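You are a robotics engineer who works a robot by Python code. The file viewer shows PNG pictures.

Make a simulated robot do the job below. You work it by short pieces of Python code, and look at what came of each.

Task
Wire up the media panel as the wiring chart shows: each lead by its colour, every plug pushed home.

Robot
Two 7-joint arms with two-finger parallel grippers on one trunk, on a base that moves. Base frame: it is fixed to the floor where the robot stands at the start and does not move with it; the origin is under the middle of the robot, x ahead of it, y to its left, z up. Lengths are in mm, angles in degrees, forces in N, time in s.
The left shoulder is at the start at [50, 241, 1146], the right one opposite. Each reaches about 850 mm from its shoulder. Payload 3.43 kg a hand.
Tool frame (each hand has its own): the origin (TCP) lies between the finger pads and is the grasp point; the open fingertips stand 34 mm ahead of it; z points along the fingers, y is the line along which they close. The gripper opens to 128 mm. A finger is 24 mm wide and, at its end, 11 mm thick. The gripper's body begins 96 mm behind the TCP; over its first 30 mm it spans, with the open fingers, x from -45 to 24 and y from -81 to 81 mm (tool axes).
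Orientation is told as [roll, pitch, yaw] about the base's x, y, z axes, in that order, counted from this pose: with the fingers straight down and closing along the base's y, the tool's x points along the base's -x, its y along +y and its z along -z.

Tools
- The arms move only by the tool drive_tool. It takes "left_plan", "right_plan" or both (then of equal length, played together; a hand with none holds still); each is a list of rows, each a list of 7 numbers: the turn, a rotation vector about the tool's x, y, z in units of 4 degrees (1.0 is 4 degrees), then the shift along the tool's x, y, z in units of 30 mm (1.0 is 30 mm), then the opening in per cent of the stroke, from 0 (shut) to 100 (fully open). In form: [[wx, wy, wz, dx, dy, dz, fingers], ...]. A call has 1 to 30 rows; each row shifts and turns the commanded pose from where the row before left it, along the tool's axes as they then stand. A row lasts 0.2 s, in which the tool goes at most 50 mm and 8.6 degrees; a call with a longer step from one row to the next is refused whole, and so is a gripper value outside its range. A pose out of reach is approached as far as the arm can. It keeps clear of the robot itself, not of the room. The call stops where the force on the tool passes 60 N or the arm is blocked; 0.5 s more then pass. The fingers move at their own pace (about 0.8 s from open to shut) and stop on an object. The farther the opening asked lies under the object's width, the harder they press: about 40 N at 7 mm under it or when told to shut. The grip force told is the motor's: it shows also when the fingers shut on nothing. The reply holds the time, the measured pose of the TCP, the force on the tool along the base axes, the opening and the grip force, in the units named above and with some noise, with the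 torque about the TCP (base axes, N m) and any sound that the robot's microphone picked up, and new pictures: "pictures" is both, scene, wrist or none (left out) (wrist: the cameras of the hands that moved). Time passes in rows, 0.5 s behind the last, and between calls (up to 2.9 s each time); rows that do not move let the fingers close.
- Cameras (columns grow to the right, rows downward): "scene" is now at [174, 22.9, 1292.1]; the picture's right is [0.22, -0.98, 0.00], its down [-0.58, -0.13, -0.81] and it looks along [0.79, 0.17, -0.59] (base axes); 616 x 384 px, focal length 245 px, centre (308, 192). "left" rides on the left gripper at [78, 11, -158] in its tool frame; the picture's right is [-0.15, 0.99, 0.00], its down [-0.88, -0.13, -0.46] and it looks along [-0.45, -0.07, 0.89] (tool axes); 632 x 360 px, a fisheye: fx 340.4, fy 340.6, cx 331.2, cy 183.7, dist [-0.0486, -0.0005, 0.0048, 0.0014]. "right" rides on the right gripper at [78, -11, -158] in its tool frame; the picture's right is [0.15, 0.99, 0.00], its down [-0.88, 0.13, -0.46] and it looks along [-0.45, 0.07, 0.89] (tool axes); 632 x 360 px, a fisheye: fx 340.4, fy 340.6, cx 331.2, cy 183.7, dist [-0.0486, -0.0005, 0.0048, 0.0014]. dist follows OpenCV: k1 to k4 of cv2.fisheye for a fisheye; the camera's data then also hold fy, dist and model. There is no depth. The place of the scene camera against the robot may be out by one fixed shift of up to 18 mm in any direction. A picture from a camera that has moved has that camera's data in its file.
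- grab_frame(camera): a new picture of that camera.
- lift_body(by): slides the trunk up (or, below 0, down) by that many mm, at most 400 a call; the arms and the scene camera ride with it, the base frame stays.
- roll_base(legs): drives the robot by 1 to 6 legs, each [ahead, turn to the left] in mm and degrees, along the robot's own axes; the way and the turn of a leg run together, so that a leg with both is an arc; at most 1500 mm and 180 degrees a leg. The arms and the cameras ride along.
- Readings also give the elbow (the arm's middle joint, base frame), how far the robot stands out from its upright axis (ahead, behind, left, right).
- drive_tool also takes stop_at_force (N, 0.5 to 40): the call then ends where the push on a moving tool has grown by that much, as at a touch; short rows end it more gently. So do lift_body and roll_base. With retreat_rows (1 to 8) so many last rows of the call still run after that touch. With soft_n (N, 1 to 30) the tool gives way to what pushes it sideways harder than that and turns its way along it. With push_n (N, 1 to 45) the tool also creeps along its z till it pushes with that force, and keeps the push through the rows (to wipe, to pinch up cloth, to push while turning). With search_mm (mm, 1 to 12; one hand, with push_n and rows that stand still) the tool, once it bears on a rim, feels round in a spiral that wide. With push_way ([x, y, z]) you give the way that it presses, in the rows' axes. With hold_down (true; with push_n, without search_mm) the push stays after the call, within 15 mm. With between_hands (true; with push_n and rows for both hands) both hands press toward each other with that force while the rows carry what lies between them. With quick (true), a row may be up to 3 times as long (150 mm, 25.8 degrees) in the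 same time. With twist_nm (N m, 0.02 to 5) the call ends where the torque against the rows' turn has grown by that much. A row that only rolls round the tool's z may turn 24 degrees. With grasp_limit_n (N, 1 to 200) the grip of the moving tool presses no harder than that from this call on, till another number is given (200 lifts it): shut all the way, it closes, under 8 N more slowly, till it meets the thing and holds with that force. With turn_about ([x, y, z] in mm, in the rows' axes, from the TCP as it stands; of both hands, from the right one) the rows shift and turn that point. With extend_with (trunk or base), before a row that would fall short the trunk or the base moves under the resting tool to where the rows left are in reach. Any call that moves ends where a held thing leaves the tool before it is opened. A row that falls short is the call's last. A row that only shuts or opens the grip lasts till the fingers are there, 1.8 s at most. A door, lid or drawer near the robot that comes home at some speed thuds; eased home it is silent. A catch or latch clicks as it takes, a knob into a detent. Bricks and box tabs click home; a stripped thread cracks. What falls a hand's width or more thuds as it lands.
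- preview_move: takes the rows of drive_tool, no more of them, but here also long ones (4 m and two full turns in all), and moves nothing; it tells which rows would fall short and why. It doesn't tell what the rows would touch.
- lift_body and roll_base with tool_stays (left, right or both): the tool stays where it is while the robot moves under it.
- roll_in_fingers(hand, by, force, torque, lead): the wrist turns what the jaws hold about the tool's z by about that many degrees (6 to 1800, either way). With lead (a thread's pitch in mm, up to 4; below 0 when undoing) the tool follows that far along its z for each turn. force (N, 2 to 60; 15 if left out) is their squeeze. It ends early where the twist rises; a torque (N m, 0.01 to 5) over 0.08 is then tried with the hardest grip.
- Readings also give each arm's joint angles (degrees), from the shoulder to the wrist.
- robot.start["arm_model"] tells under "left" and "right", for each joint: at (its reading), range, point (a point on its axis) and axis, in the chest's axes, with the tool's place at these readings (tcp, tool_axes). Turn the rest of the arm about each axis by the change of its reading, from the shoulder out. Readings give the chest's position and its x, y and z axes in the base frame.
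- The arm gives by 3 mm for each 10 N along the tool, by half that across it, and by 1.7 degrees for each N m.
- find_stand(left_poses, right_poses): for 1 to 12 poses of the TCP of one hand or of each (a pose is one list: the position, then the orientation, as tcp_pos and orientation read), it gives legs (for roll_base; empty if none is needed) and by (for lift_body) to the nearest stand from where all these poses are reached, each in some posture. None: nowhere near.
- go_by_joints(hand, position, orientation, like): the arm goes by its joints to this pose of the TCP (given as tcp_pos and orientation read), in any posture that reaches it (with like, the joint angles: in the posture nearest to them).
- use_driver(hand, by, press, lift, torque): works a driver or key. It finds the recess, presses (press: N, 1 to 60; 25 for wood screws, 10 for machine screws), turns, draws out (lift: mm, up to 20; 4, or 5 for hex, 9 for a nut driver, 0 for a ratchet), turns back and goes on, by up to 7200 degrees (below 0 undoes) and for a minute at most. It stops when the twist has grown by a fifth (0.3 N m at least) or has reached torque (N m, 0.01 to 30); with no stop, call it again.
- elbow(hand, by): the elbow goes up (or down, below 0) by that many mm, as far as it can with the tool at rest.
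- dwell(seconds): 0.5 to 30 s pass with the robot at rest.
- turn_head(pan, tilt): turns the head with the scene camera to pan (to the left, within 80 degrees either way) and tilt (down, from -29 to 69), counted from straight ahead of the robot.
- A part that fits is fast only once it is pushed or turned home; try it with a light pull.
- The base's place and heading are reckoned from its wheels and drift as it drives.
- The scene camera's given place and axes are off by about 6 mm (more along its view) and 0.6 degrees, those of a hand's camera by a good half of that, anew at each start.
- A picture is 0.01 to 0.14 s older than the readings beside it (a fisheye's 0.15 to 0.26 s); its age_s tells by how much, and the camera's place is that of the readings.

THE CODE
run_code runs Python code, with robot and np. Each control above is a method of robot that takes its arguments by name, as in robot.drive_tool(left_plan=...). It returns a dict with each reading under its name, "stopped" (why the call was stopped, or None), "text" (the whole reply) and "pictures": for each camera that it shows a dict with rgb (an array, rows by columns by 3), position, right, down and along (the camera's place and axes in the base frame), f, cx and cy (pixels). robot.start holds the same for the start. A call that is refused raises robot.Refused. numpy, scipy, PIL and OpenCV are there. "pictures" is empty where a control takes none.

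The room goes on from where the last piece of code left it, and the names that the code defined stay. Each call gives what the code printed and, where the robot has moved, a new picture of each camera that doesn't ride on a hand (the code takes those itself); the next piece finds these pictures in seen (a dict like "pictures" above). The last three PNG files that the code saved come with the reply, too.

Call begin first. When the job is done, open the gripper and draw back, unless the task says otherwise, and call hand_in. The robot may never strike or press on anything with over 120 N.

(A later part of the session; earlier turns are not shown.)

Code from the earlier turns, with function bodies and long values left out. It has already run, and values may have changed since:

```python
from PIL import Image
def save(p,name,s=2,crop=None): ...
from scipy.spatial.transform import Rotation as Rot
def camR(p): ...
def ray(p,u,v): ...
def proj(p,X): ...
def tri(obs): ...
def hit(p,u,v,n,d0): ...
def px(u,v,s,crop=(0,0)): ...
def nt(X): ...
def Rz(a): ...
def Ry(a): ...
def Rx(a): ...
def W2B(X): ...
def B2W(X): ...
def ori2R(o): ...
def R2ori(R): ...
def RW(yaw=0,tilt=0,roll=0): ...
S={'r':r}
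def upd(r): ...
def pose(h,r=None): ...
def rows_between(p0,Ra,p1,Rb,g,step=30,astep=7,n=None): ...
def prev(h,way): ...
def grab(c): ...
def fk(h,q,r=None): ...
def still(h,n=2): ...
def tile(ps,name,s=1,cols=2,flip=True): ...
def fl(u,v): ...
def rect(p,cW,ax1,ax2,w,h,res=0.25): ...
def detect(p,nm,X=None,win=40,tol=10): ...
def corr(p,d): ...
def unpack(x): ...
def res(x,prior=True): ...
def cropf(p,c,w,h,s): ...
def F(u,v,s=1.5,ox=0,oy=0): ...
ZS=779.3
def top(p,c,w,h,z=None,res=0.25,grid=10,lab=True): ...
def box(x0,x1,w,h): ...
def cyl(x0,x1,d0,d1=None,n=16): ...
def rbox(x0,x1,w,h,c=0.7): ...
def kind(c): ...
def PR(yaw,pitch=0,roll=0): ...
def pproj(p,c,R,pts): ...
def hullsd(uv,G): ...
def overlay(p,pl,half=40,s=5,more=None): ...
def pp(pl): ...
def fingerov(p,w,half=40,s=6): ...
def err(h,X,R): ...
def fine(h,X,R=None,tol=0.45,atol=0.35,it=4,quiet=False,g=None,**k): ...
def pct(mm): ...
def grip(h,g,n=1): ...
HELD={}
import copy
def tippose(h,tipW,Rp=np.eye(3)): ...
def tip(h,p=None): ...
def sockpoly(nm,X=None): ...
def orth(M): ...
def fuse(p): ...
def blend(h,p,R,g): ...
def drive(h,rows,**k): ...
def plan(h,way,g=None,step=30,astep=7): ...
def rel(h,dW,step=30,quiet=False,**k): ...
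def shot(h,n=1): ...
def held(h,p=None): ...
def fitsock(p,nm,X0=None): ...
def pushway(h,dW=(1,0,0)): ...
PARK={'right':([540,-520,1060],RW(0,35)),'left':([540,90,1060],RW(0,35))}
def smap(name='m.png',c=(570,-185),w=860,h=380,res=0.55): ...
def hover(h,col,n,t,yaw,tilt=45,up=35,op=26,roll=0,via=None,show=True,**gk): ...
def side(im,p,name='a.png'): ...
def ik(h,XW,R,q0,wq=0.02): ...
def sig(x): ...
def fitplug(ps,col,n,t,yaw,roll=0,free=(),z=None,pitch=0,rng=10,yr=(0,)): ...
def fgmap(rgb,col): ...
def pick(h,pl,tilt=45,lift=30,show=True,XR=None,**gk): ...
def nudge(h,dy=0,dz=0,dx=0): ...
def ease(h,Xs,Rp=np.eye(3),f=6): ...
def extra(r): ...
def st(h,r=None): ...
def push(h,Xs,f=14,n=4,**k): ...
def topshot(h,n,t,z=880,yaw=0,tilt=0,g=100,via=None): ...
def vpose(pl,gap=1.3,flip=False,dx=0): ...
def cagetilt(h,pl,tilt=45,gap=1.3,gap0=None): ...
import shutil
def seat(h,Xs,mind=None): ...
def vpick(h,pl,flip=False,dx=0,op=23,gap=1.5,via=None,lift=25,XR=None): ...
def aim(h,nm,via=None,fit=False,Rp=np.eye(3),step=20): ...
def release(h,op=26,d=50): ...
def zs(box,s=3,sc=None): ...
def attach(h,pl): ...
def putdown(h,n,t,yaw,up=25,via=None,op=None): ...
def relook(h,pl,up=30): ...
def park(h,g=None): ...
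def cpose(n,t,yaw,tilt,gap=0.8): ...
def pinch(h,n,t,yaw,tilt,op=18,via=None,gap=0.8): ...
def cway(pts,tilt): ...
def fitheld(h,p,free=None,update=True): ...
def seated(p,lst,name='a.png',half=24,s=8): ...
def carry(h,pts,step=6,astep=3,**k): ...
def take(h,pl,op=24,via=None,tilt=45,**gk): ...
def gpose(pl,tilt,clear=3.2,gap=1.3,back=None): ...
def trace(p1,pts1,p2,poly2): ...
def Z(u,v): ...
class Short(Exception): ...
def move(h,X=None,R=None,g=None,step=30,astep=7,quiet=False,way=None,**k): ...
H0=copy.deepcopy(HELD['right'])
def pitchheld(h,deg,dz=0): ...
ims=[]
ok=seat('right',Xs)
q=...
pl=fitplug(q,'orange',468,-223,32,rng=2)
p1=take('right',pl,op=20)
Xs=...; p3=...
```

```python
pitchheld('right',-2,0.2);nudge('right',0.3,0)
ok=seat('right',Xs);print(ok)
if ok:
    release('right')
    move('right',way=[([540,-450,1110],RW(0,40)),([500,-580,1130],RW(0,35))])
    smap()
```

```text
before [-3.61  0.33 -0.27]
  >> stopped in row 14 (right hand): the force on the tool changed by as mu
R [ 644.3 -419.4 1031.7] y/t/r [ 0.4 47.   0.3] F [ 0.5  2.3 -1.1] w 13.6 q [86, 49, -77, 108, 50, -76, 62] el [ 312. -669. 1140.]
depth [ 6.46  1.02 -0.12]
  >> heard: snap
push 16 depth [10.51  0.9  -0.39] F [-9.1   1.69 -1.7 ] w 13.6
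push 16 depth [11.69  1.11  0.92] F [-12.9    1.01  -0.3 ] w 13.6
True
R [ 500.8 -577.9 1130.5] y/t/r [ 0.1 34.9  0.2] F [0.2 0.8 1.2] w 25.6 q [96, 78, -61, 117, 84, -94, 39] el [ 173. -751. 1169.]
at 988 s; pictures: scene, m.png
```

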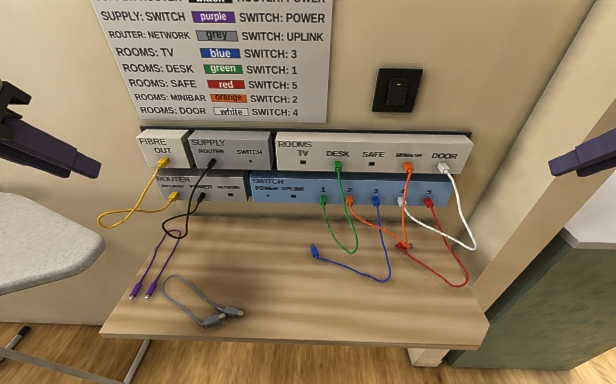

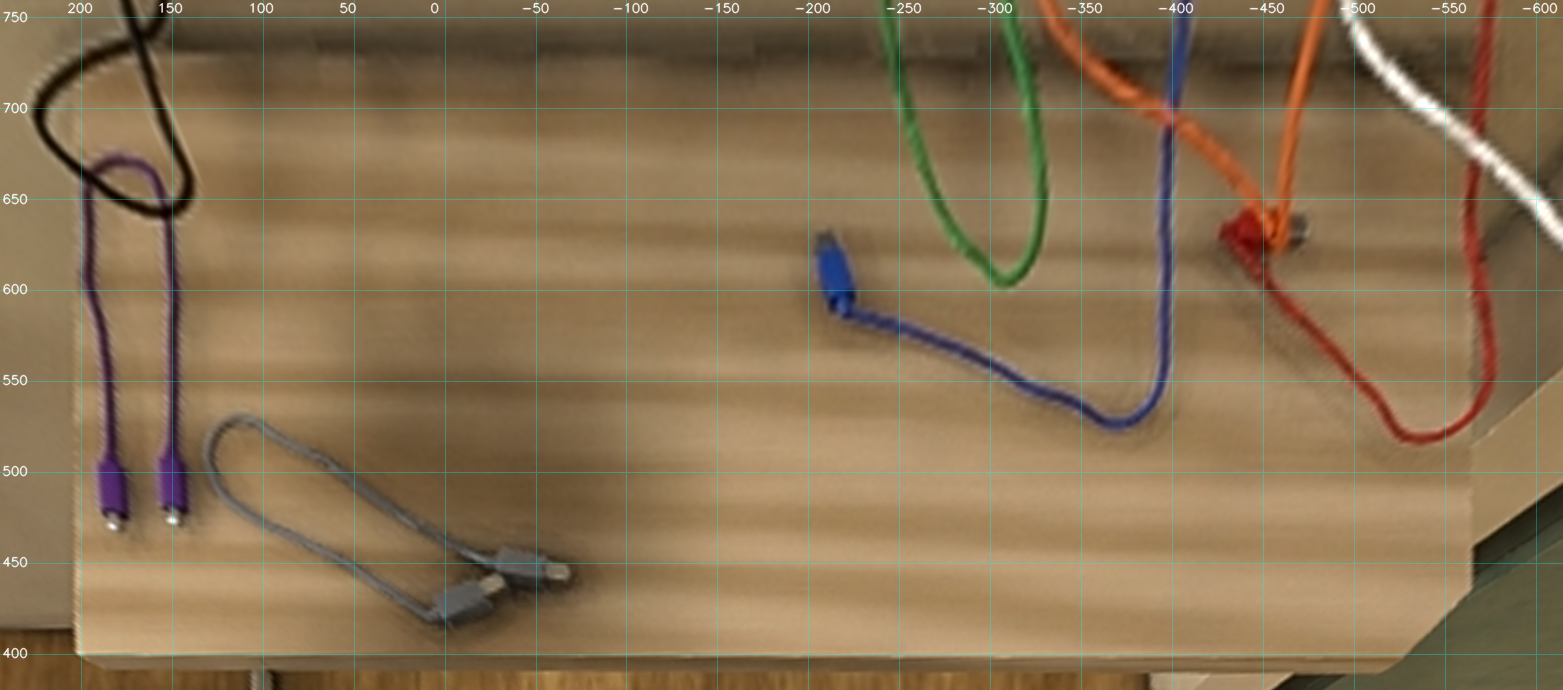

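```python
move('right',way=[([450,-560,1080],RW(0,25)),([440,-520,950],RW(0,20)),([455,-460,850],RW(8,35)),([490,-462,835],RW(10,55))],g=pct(40),step=20)
q=shot('right',2);sc0=grab('scene')
save(q['rgb'][::-1,::-1],'a.png',2)
```

```text
R [ 490.4 -463.2  833.2] y/t/r [10.4 55.1 -0.2] F [ 0.9 -0.4  1. ] w 39.6 q [47, 74, -88, 132, -7, -51, 88] el [ 173. -747. 1083.]
at 993 s; pictures: scene, a.png
```

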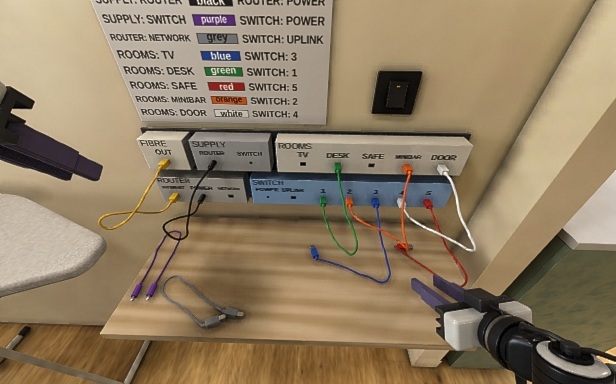

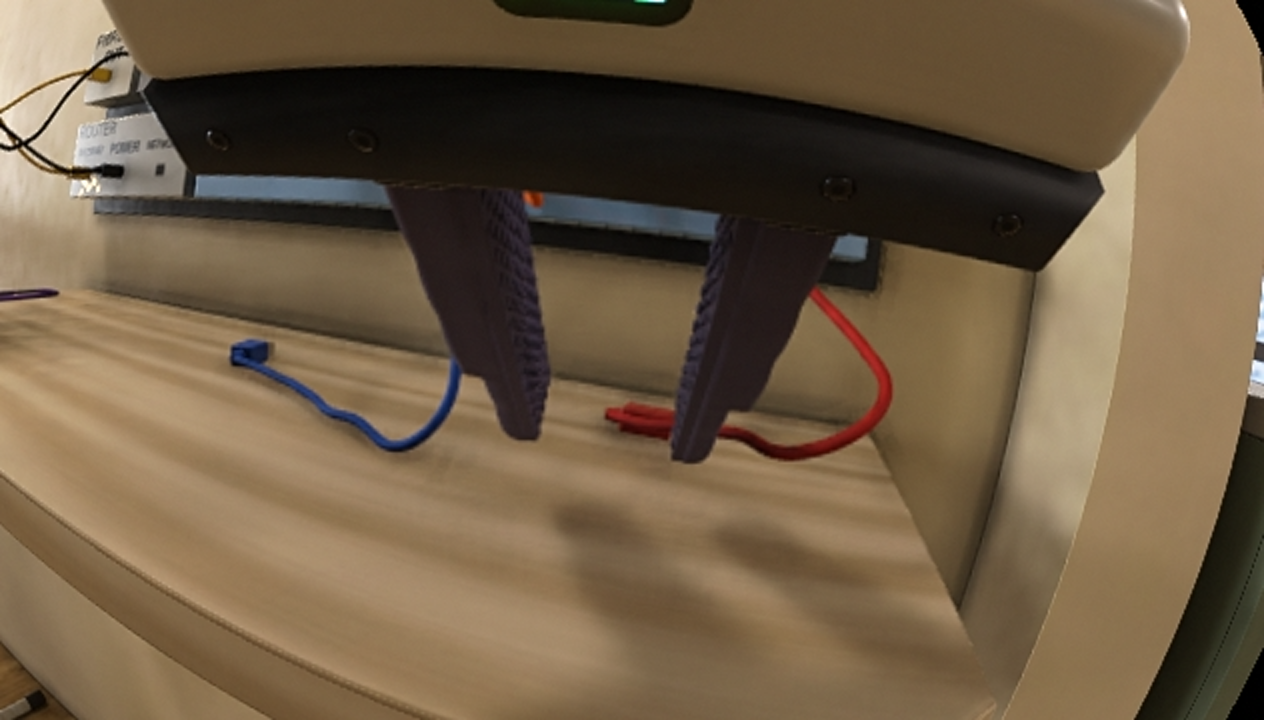

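```python
poly=[F(u,v,2) for u,v in [(612,414),(640,418),(672,424),(725,431),(745,436),(770,450),(800,453),(850,435),(880,405),(883,375),(850,328),(815,290)]]
sc1=S['sc']
def mp(n,t): return tuple(proj(sc1,W2B([n,t,ZS+8])))
_=trace(sc1,[mp(630,-430),mp(600,-455),mp(575,-478),mp(550,-501),mp(525,-520),mp(518,-538),mp(550,-574)],q,poly)
```

```text
[ 632. -431.  785.] 3.4
[ 592. -450.  797.] 0.2
[ 562. -469.  804.] 0.2
[ 533. -487.  812.] 0.5
[ 506. -501.  818.] 0.4
[ 499. -518.  818.] 0.8
[ 509. -531.  847.] 0.1
at 993 s; pictures: none, as the robot has not moved
```

```python
def apose(P_,yaw,tilt,d=26):
    R=RW(yaw,tilt); return np.array(P_,float)-B2W(R[:,2])*d,R
X,R=apose([588,-452.5,798],28,55)
move('right',way=[([500,-470,850],RW(20,55)),(X+[-8,-4,22],R)],g=pct(28),step=10,quiet=True)
move('right',X,R,step=4,stop_at_force=4)
qa=shot('right')
grip('right',0,2);st('right');w=S['r']['right_gripper_width']
if 1.2<w<6:
    move('right',way=[apose([530,-460,798],30,52),apose([470,-455,797],38,48),apose([452,-425,795],55,45),apose([450,-395,793],70,45)],step=5,astep=3,stop_at_force=6)
q=shot('right')
tile([qa,q],'a.png',1.3,2)
```

```text
R [ 568.  -463.9  814.8] y/t/r [28.1 54.9  0. ] F [ 0.1  0.6 -0.8] w 27.6 q [58, 70, -90, 110, 17, -19, 60] el [ 199. -737. 1080.]
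R [ 567.9 -463.8  814.9] y/t/r [28.1 54.9  0. ] F [ 0.3  0.6 -0.2] w 3.6 q [58, 70, -90, 110, 17, -19, 60] el [ 199. -737. 1080.]
  >> stopped in row 6 (right hand): the force on the tool changed by as muc
R [ 443.8 -412.5  812.7] y/t/r [70.  45.2 -0.1] F [-1.2  0.2  3.2] w 3.6 q [71, 76, -103, 114, 111, -28, -54] el [ 185. -746. 1112.]
at 1007 s; pictures: scene, a.png
```

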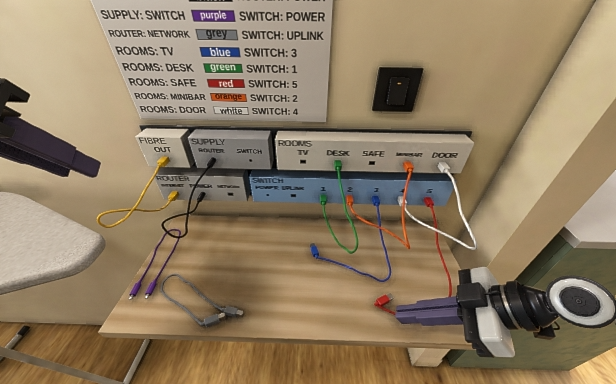

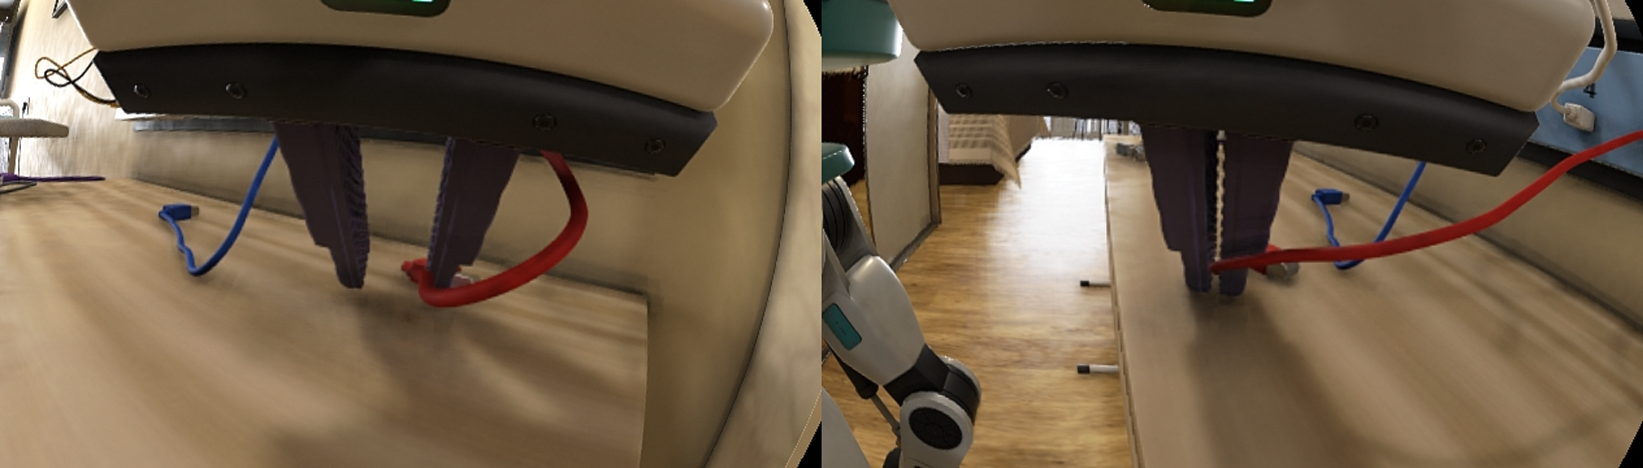

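```python
rel('right',[0,0,2],quiet=True)
grip('right',pct(14));rel('right',[-5,-15,40],step=8,quiet=True)
move('right',[435,-370,860],RW(0,25),g=pct(100))
q=shot('right',2);side(top(q,(470,-375),120,90,z=ZS+10,res=.2),q)
```

```text
R [ 435.1 -370.6  860.7] y/t/r [-0.3 24.9 -0.5] F [ 0.8 -1.2 -0.6] w 100.3 q [76, 48, -94, 134, 49, -86, 90] el [ 308. -664. 1102.]
at 1013 s; pictures: scene, a.png
```

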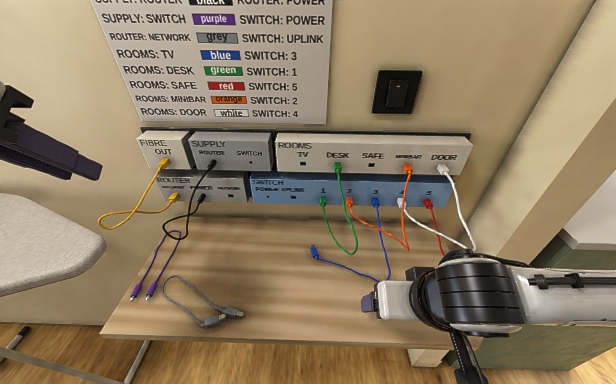

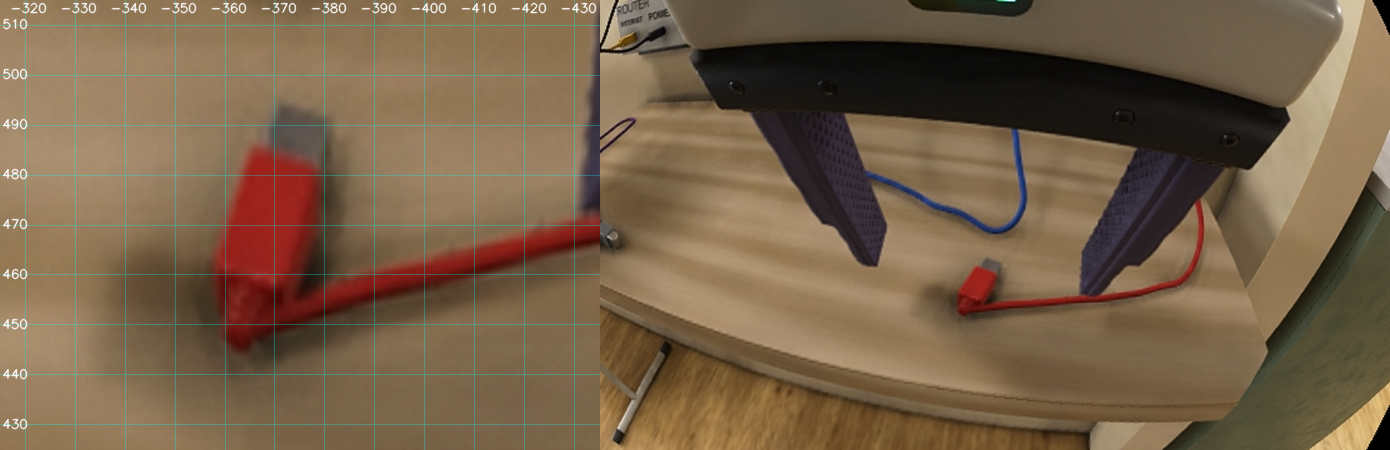

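```python
pl=fitplug(q,'red',470,-369,-15,rng=2);pp(pl)
if abs(pl['yaw']+15)>5: pl['yaw']=-15;pl['R']=PR(-15)
def apex(pl,tilt,along,gap=1.5):
    s,c=np.sin(np.radians(tilt)),np.cos(np.radians(tilt))
    X=np.array([pl['c'][0],pl['c'][1],0])+Rz(pl['yaw'])@[along-(34*s-12*c),0,0]; X[2]=ZS+gap+34*c+13.1*s
    return X,RW(pl['yaw'],tilt)
p1=vpick('right',pl,op=20,XR=apex(pl,20,-4.5),lift=6)
if p1:
    HELD['right']['ct'][1]=0.8
    pl=putdown('right',448,-350,70,up=6)
    pl,p=relook('right',pl,up=35); side(overlay(p,pl,45,5),p)
```

```text
red [ 469.64 -368.51  785.4 ] yaw -17.4 pitch 0.0 roll 0.0 cost 60.9
at [ 0.3  -0.39  1.49] F [-0.91  0.14  3.  ]
width 13.8
  >> stopped in row 4 (right hand): the force on the tool changed by as muc
down at [ 447.56 -349.71  786.14]
red [ 448.24 -350.48  785.4 ] yaw 70.2 pitch 0.0 roll 0.0 cost 56.9
at 1028 s; pictures: scene, c.png, a.png
```

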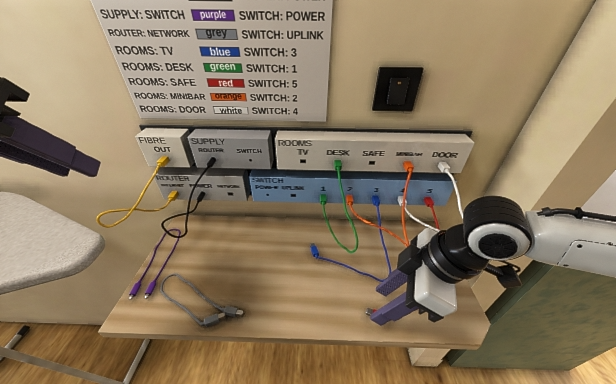

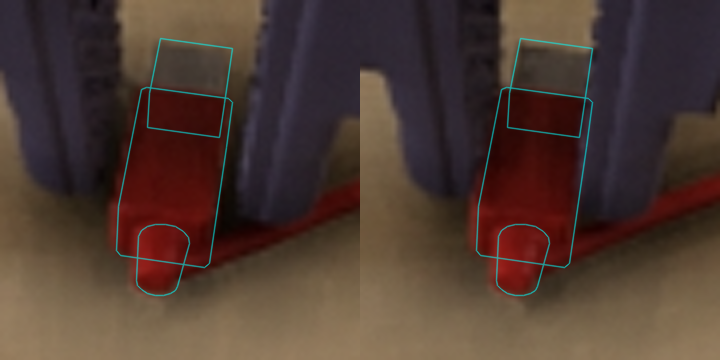

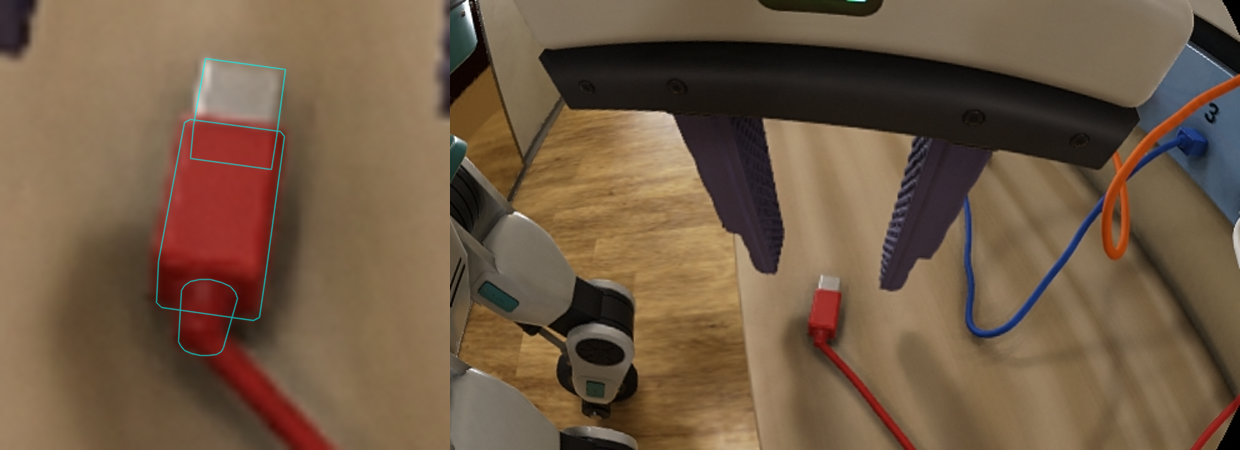

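```python
p1=take('right',pl,op=23)
if p1:
    move('right',way=[([445,-420,880],RW(45,40)),([455,-450,960],RW(20,30)),([480,-440,1050],RW(5,30)),([530,-370,1065],RW(0,40))],step=12,astep=5)
    Image.fromarray(zs((290,130,510,320),3)).save('c.png')
    Xs,p3=aim('right','SAFE',step=10)
```

```text
hover view: off [-0.38 -0.68  0.  ] yaw -0.0
at [-0.26 -0.18  0.74]
R [ 440.6 -372.9  814.8] y/t/r [70.1 45.2  0.3] F [-0.2  0.7  0.6] w 13.8 q [64, 71, -94, 118, 96, -28, -38] el [ 202. -738. 1095.]
width 13.8 ct [ 4.18  0.   37.28]
held fit d [ 0.   -0.46 -0.2   0.  ] ct [ 4.32  0.39 37.42]
R [ 529.6 -368.7 1066. ] y/t/r [-0.1 40.2  0. ] F [ 0.5 -0.8 -0.9] w 13.7 q [97, 46, -78, 124, 64, -94, 77] el [ 320. -657. 1184.]
R [ 609.9 -343.7 1034.1] y/t/r [-0.1 45.  -0.1] F [ 0.   0.1 -0.6] w 13.7 q [94, 39, -84, 111, 53, -84, 74] el [ 346. -626. 1162.]
socket off [0.   0.03 0.3 ] q 51
at 1044 s; pictures: scene, b.png, c.png, a.png
```

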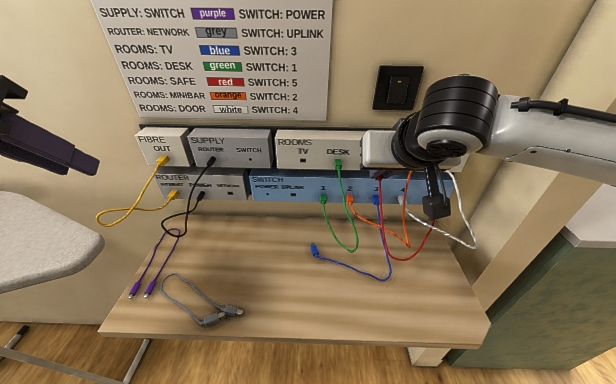

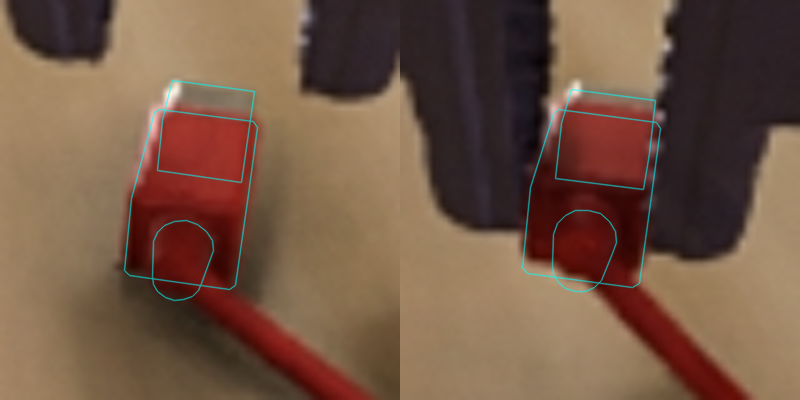

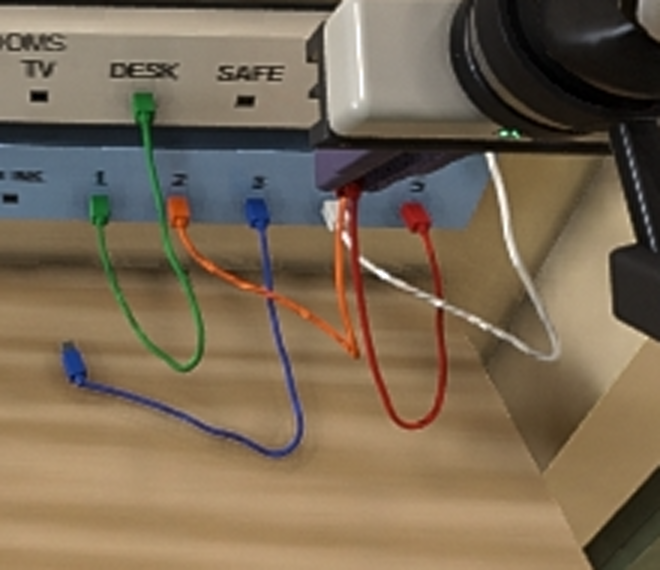

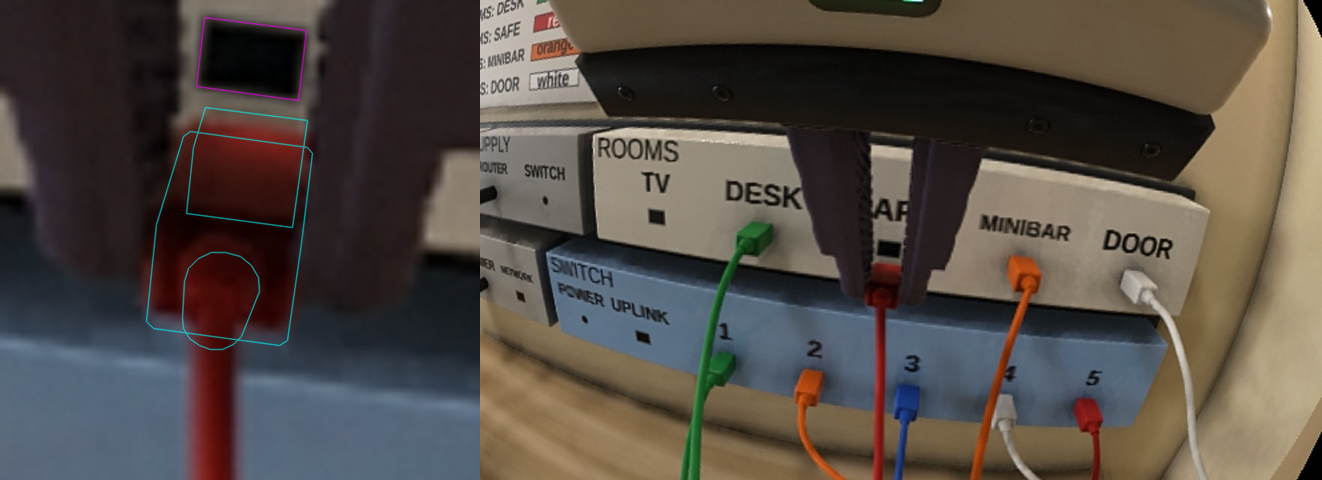

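```python
nudge('right',0.2,1.2); ok=seat('right',Xs); print(ok)
```

```text
before [-4.29 -1.22  0.11]
  >> stopped in row 14 (right hand): the force on the tool changed by as mu
R [ 644.4 -341.3 1032.2] y/t/r [ 0.1 45.2  0.1] F [-1.3  1.3  0.5] w 13.7 q [93, 36, -84, 103, 52, -80, 70] el [ 351. -612. 1163.]
depth [ 5.44  0.56 -0.19]
  >> heard: snap
push 16 depth [10.36  0.43 -0.14] F [-7.91  0.05  1.1 ] w 13.7
push 16 depth [11.19 -0.21 -0.04] F [-12.87   0.25   2.4 ] w 13.7
True
at 1051 s; pictures: scene
```

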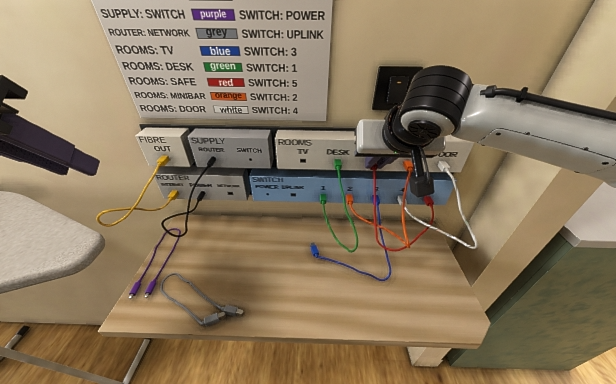

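```python
release('right')
move('right',way=[([540,-450,1110],RW(0,40)),([500,-580,1130],RW(0,35))])
smap()
import inspect
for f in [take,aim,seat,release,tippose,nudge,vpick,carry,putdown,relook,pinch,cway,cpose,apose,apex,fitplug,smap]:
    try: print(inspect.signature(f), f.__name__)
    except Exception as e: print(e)
```

```text
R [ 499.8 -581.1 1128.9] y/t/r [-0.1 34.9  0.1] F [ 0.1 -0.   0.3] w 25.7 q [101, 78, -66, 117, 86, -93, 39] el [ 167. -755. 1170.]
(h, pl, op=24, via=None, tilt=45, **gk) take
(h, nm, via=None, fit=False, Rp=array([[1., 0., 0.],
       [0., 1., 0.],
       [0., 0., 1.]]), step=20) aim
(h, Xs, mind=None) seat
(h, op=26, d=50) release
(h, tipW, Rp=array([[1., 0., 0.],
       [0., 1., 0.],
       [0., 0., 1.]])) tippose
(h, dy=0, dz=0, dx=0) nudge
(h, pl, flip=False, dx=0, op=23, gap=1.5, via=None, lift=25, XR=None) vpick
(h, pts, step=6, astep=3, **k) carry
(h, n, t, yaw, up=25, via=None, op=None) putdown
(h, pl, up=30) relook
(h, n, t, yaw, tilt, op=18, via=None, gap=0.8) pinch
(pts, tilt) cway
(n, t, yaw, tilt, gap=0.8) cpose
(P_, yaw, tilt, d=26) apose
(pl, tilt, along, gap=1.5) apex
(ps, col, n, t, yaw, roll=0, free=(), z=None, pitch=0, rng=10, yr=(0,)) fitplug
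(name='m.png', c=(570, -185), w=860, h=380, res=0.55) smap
at 1058 s; pictures: scene, m.png
```

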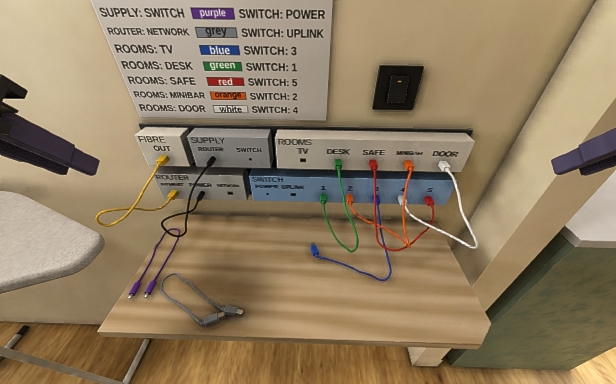

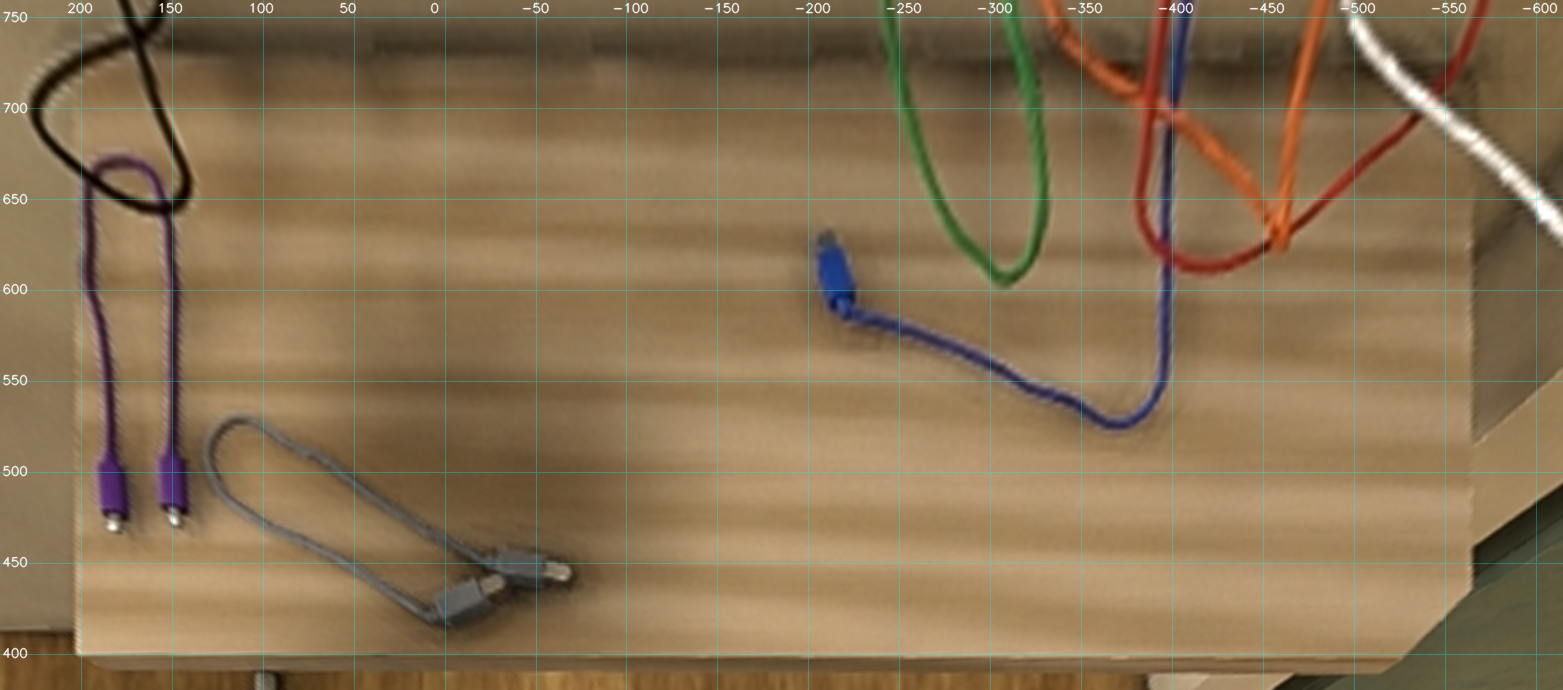

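```python
st('left')
print(PARK)
```

```text
L [ 469.1  119.3 1130.9] y/t/r [-0.1 35.1 -0.1] F [-0.3 -0.5 -0.1] w 29.5 q [101, 73, -64, 122, 86, -95, 46] el [ 166.  325. 1174.]
{'right': ([520, -540, 1100], array([[-0.76, -0.36,  0.54],
       [-0.29,  0.93,  0.21],
       [-0.57,  0.  , -0.82]])), 'left': ([470, 120, 1130], array([[-0.76, -0.36,  0.54],
       [-0.29,  0.93,  0.21],
       [-0.57,  0.  , -0.82]]))}
at 1058 s; pictures: none, as the robot has not moved
```

```python
X,R=apose([440,-35,ZS+110],-80,40)
print(X)
r=move('left',way=[([450,90,1060],RW(-30,35)),(X,R)],g=pct(50))
p=shot('left',2)
im=top(p,(450,-25),150,110,z=ZS+8,res=0.17)
side(im,p,'a.png')
```

```text
[437.1  -18.54 909.22]
L [437.7 -20.5 908.6] y/t/r [-80.3  40.    0.2] F [ 0.4 -0.6  0. ] w 50.4 q [73, 71, -81, 115, 110, -56, -48] el [ 179.  318. 1115.]
at 1062 s; pictures: scene
```

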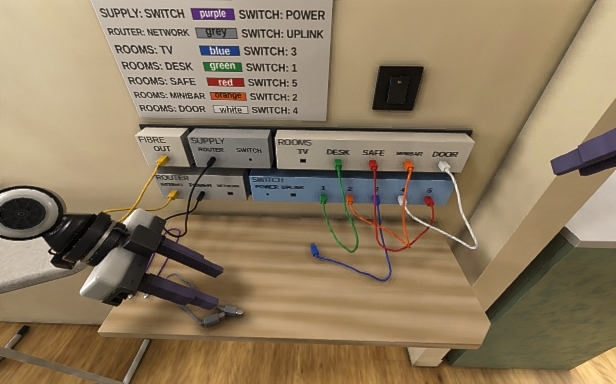

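```python
from PIL import Image
Image.fromarray(im).save('t1.png'); Image.fromarray(p['rgb']).save('t2.png')
```

```text
at 1062 s; pictures: t1.png, t2.png
```

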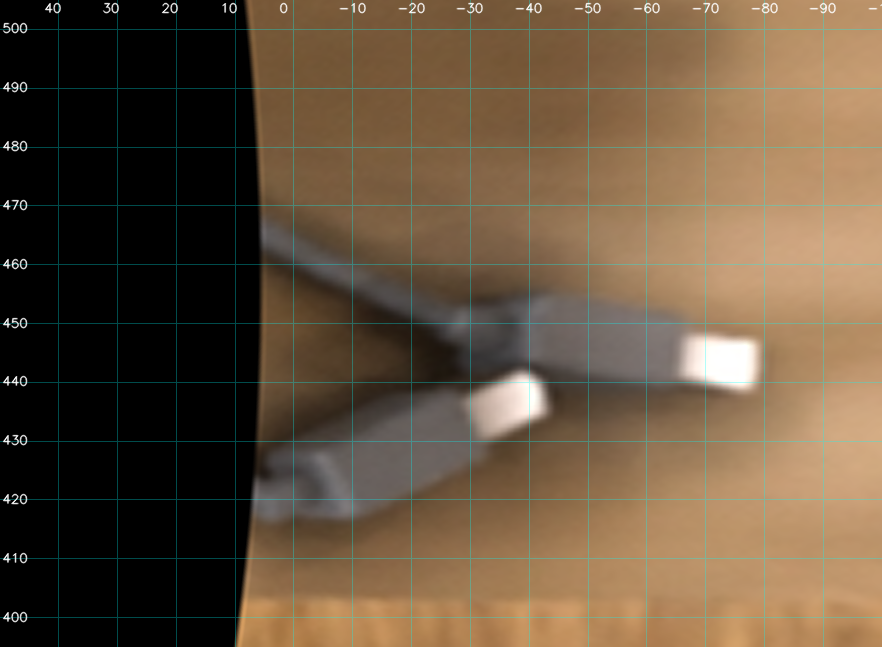

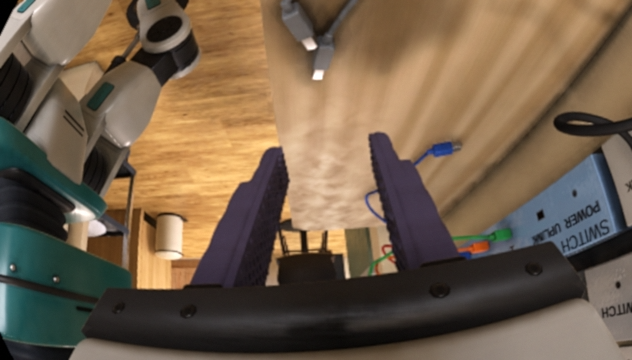

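```python
pl=fitplug(p,'grey',447,-52,-97,roll=90,rng=3,yr=(-10,0,10)); pp(pl)
X,R=vpose(pl,dx=8)
r=move('left',X+[0,0,45],R,g=pct(50))
p=shot('left',2); pl=fitplug(p,'grey',*pl['c'][:2],pl['yaw'],roll=90,rng=3,yr=(-10,0,10)); pp(pl)
side(overlay(p,pl,50,5),p,'t1.png')
Image.fromarray(top(p,(450,-25),150,110,z=ZS+8,res=0.2)).save('t2.png')
```

```text
grey [446.57 -47.59 786.4 ] yaw -100.9 pitch 0.0 roll 90.0 cost 71.7
L [445.  -56.1 859.8] y/t/r [-101.    -0.     0.3] F [ 0.2 -0.2  0.2] w 50.4 q [84, 39, -92, 110, 83, -86, -32] el [ 319.  218. 1117.]
grey [447.34 -46.49 786.4 ] yaw -100.4 pitch 0.0 roll 90.0 cost 15.7
at 1065 s; pictures: scene, t1.png, t2.png
```

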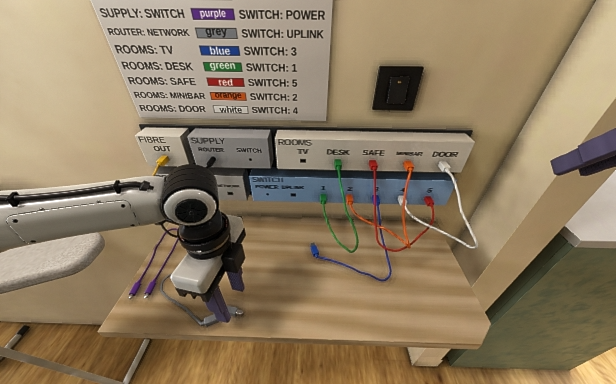

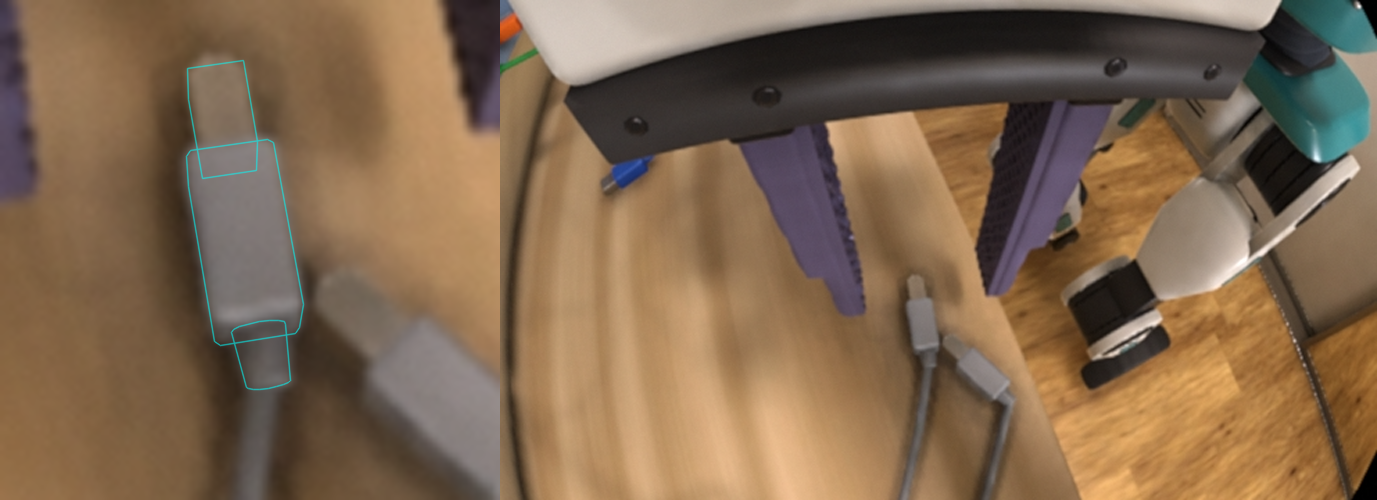

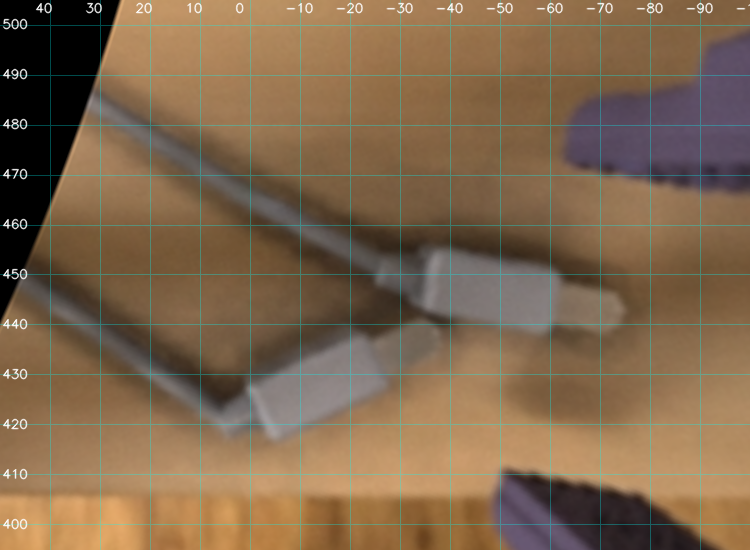

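```python
p1=vpick('left',pl,dx=9,lift=6)
if p1 is not None:
    r=carry('left',[(480,-85,8,-90),(525,-110,8,-65),(545,-110,8,-40)])
    p=shot('left',2); side(overlay(p,held('left',p),50,5),p,'t1.png'); smap()
```

```text
at [0.28 0.19 0.03] F [0.6  0.73 0.9 ]
width 11.5
L [ 552.4 -114.   822.6] y/t/r [-40.1   0.2   0. ] F [ 0.3  0.7 -0.3] w 11.5 q [78, 19, -88, 75, 79, -85, 14] el [ 362.  118. 1088.]
at 1076 s; pictures: scene, c.png, t1.png, m.png
```

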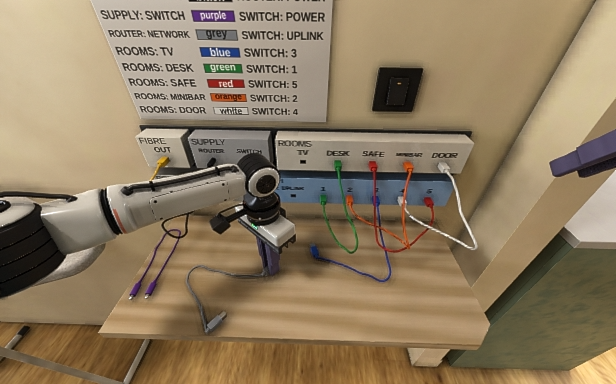

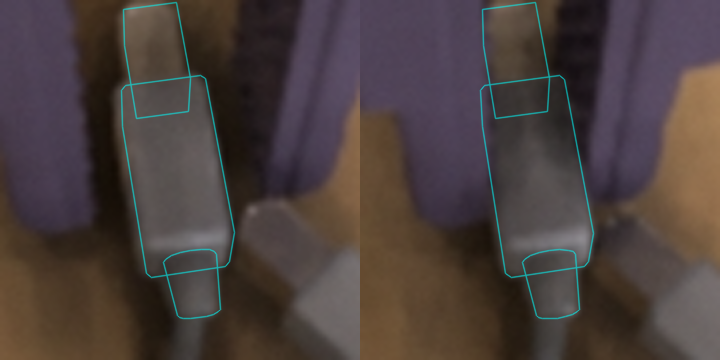

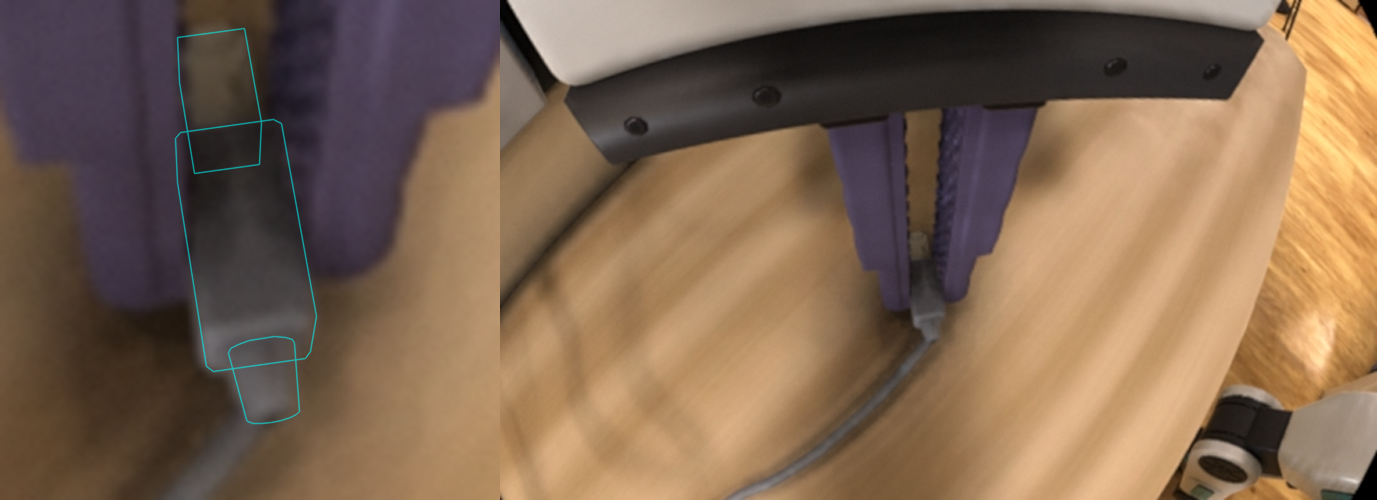

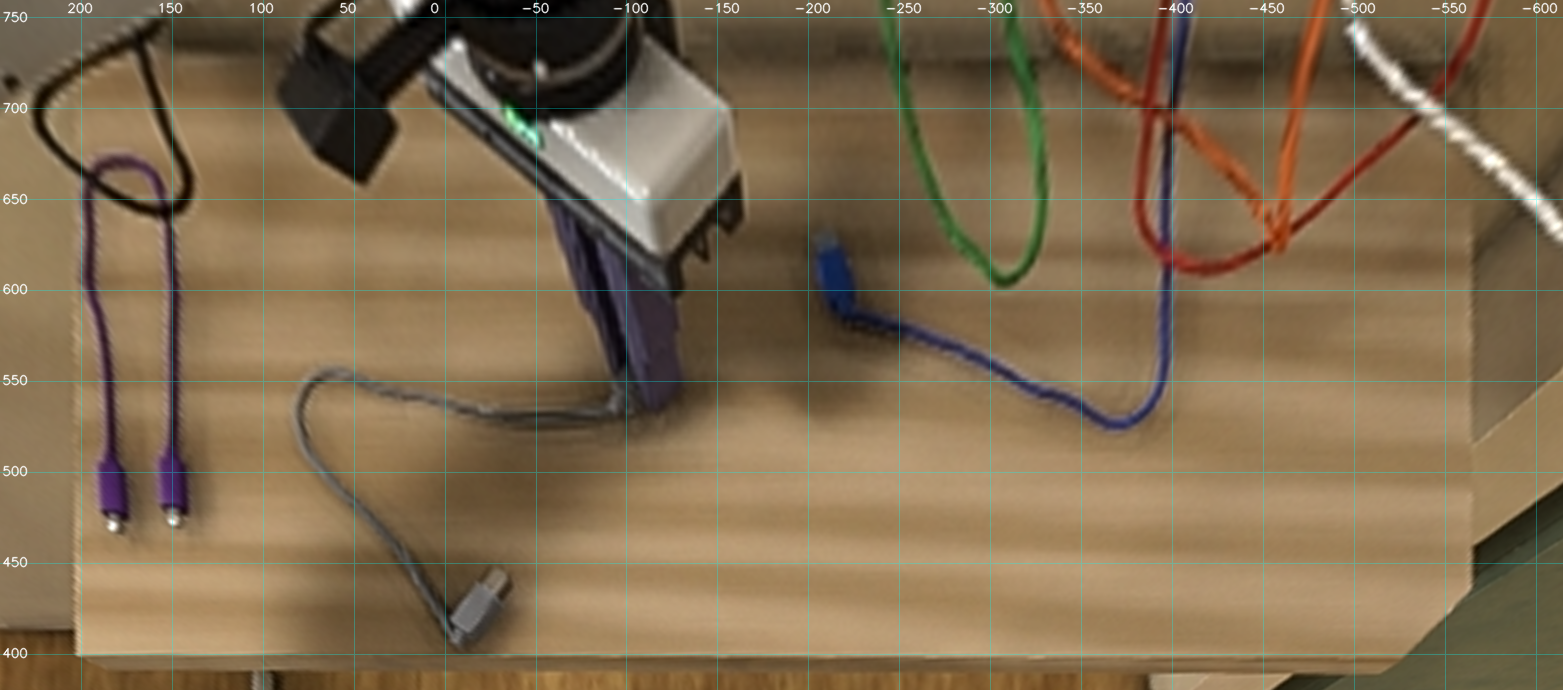

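```python
r=carry('left',[(560,-105,8,-35)])
pl=putdown('left',560,-105,-35,up=8)
pl,p=relook('left',pl)
side(overlay(p,pl,50,5),p,'t1.png'); smap()
```

```text
L [ 567.8 -110.8  820.7] y/t/r [-34.9  -0.1  -0.1] F [-0.8 -0.5 -0.9] w 11.5 q [78, 17, -87, 70, 80, -85, 16] el [ 365.  110. 1085.]
  >> stopped in row 4 (left hand): the force on the tool changed by as much
down at [ 558.99 -106.08  787.06]
grey [ 560.28 -106.15  786.4 ] yaw -36.5 pitch 0.0 roll 90.0 cost 38.3
at 1084 s; pictures: scene, t1.png, m.png
```

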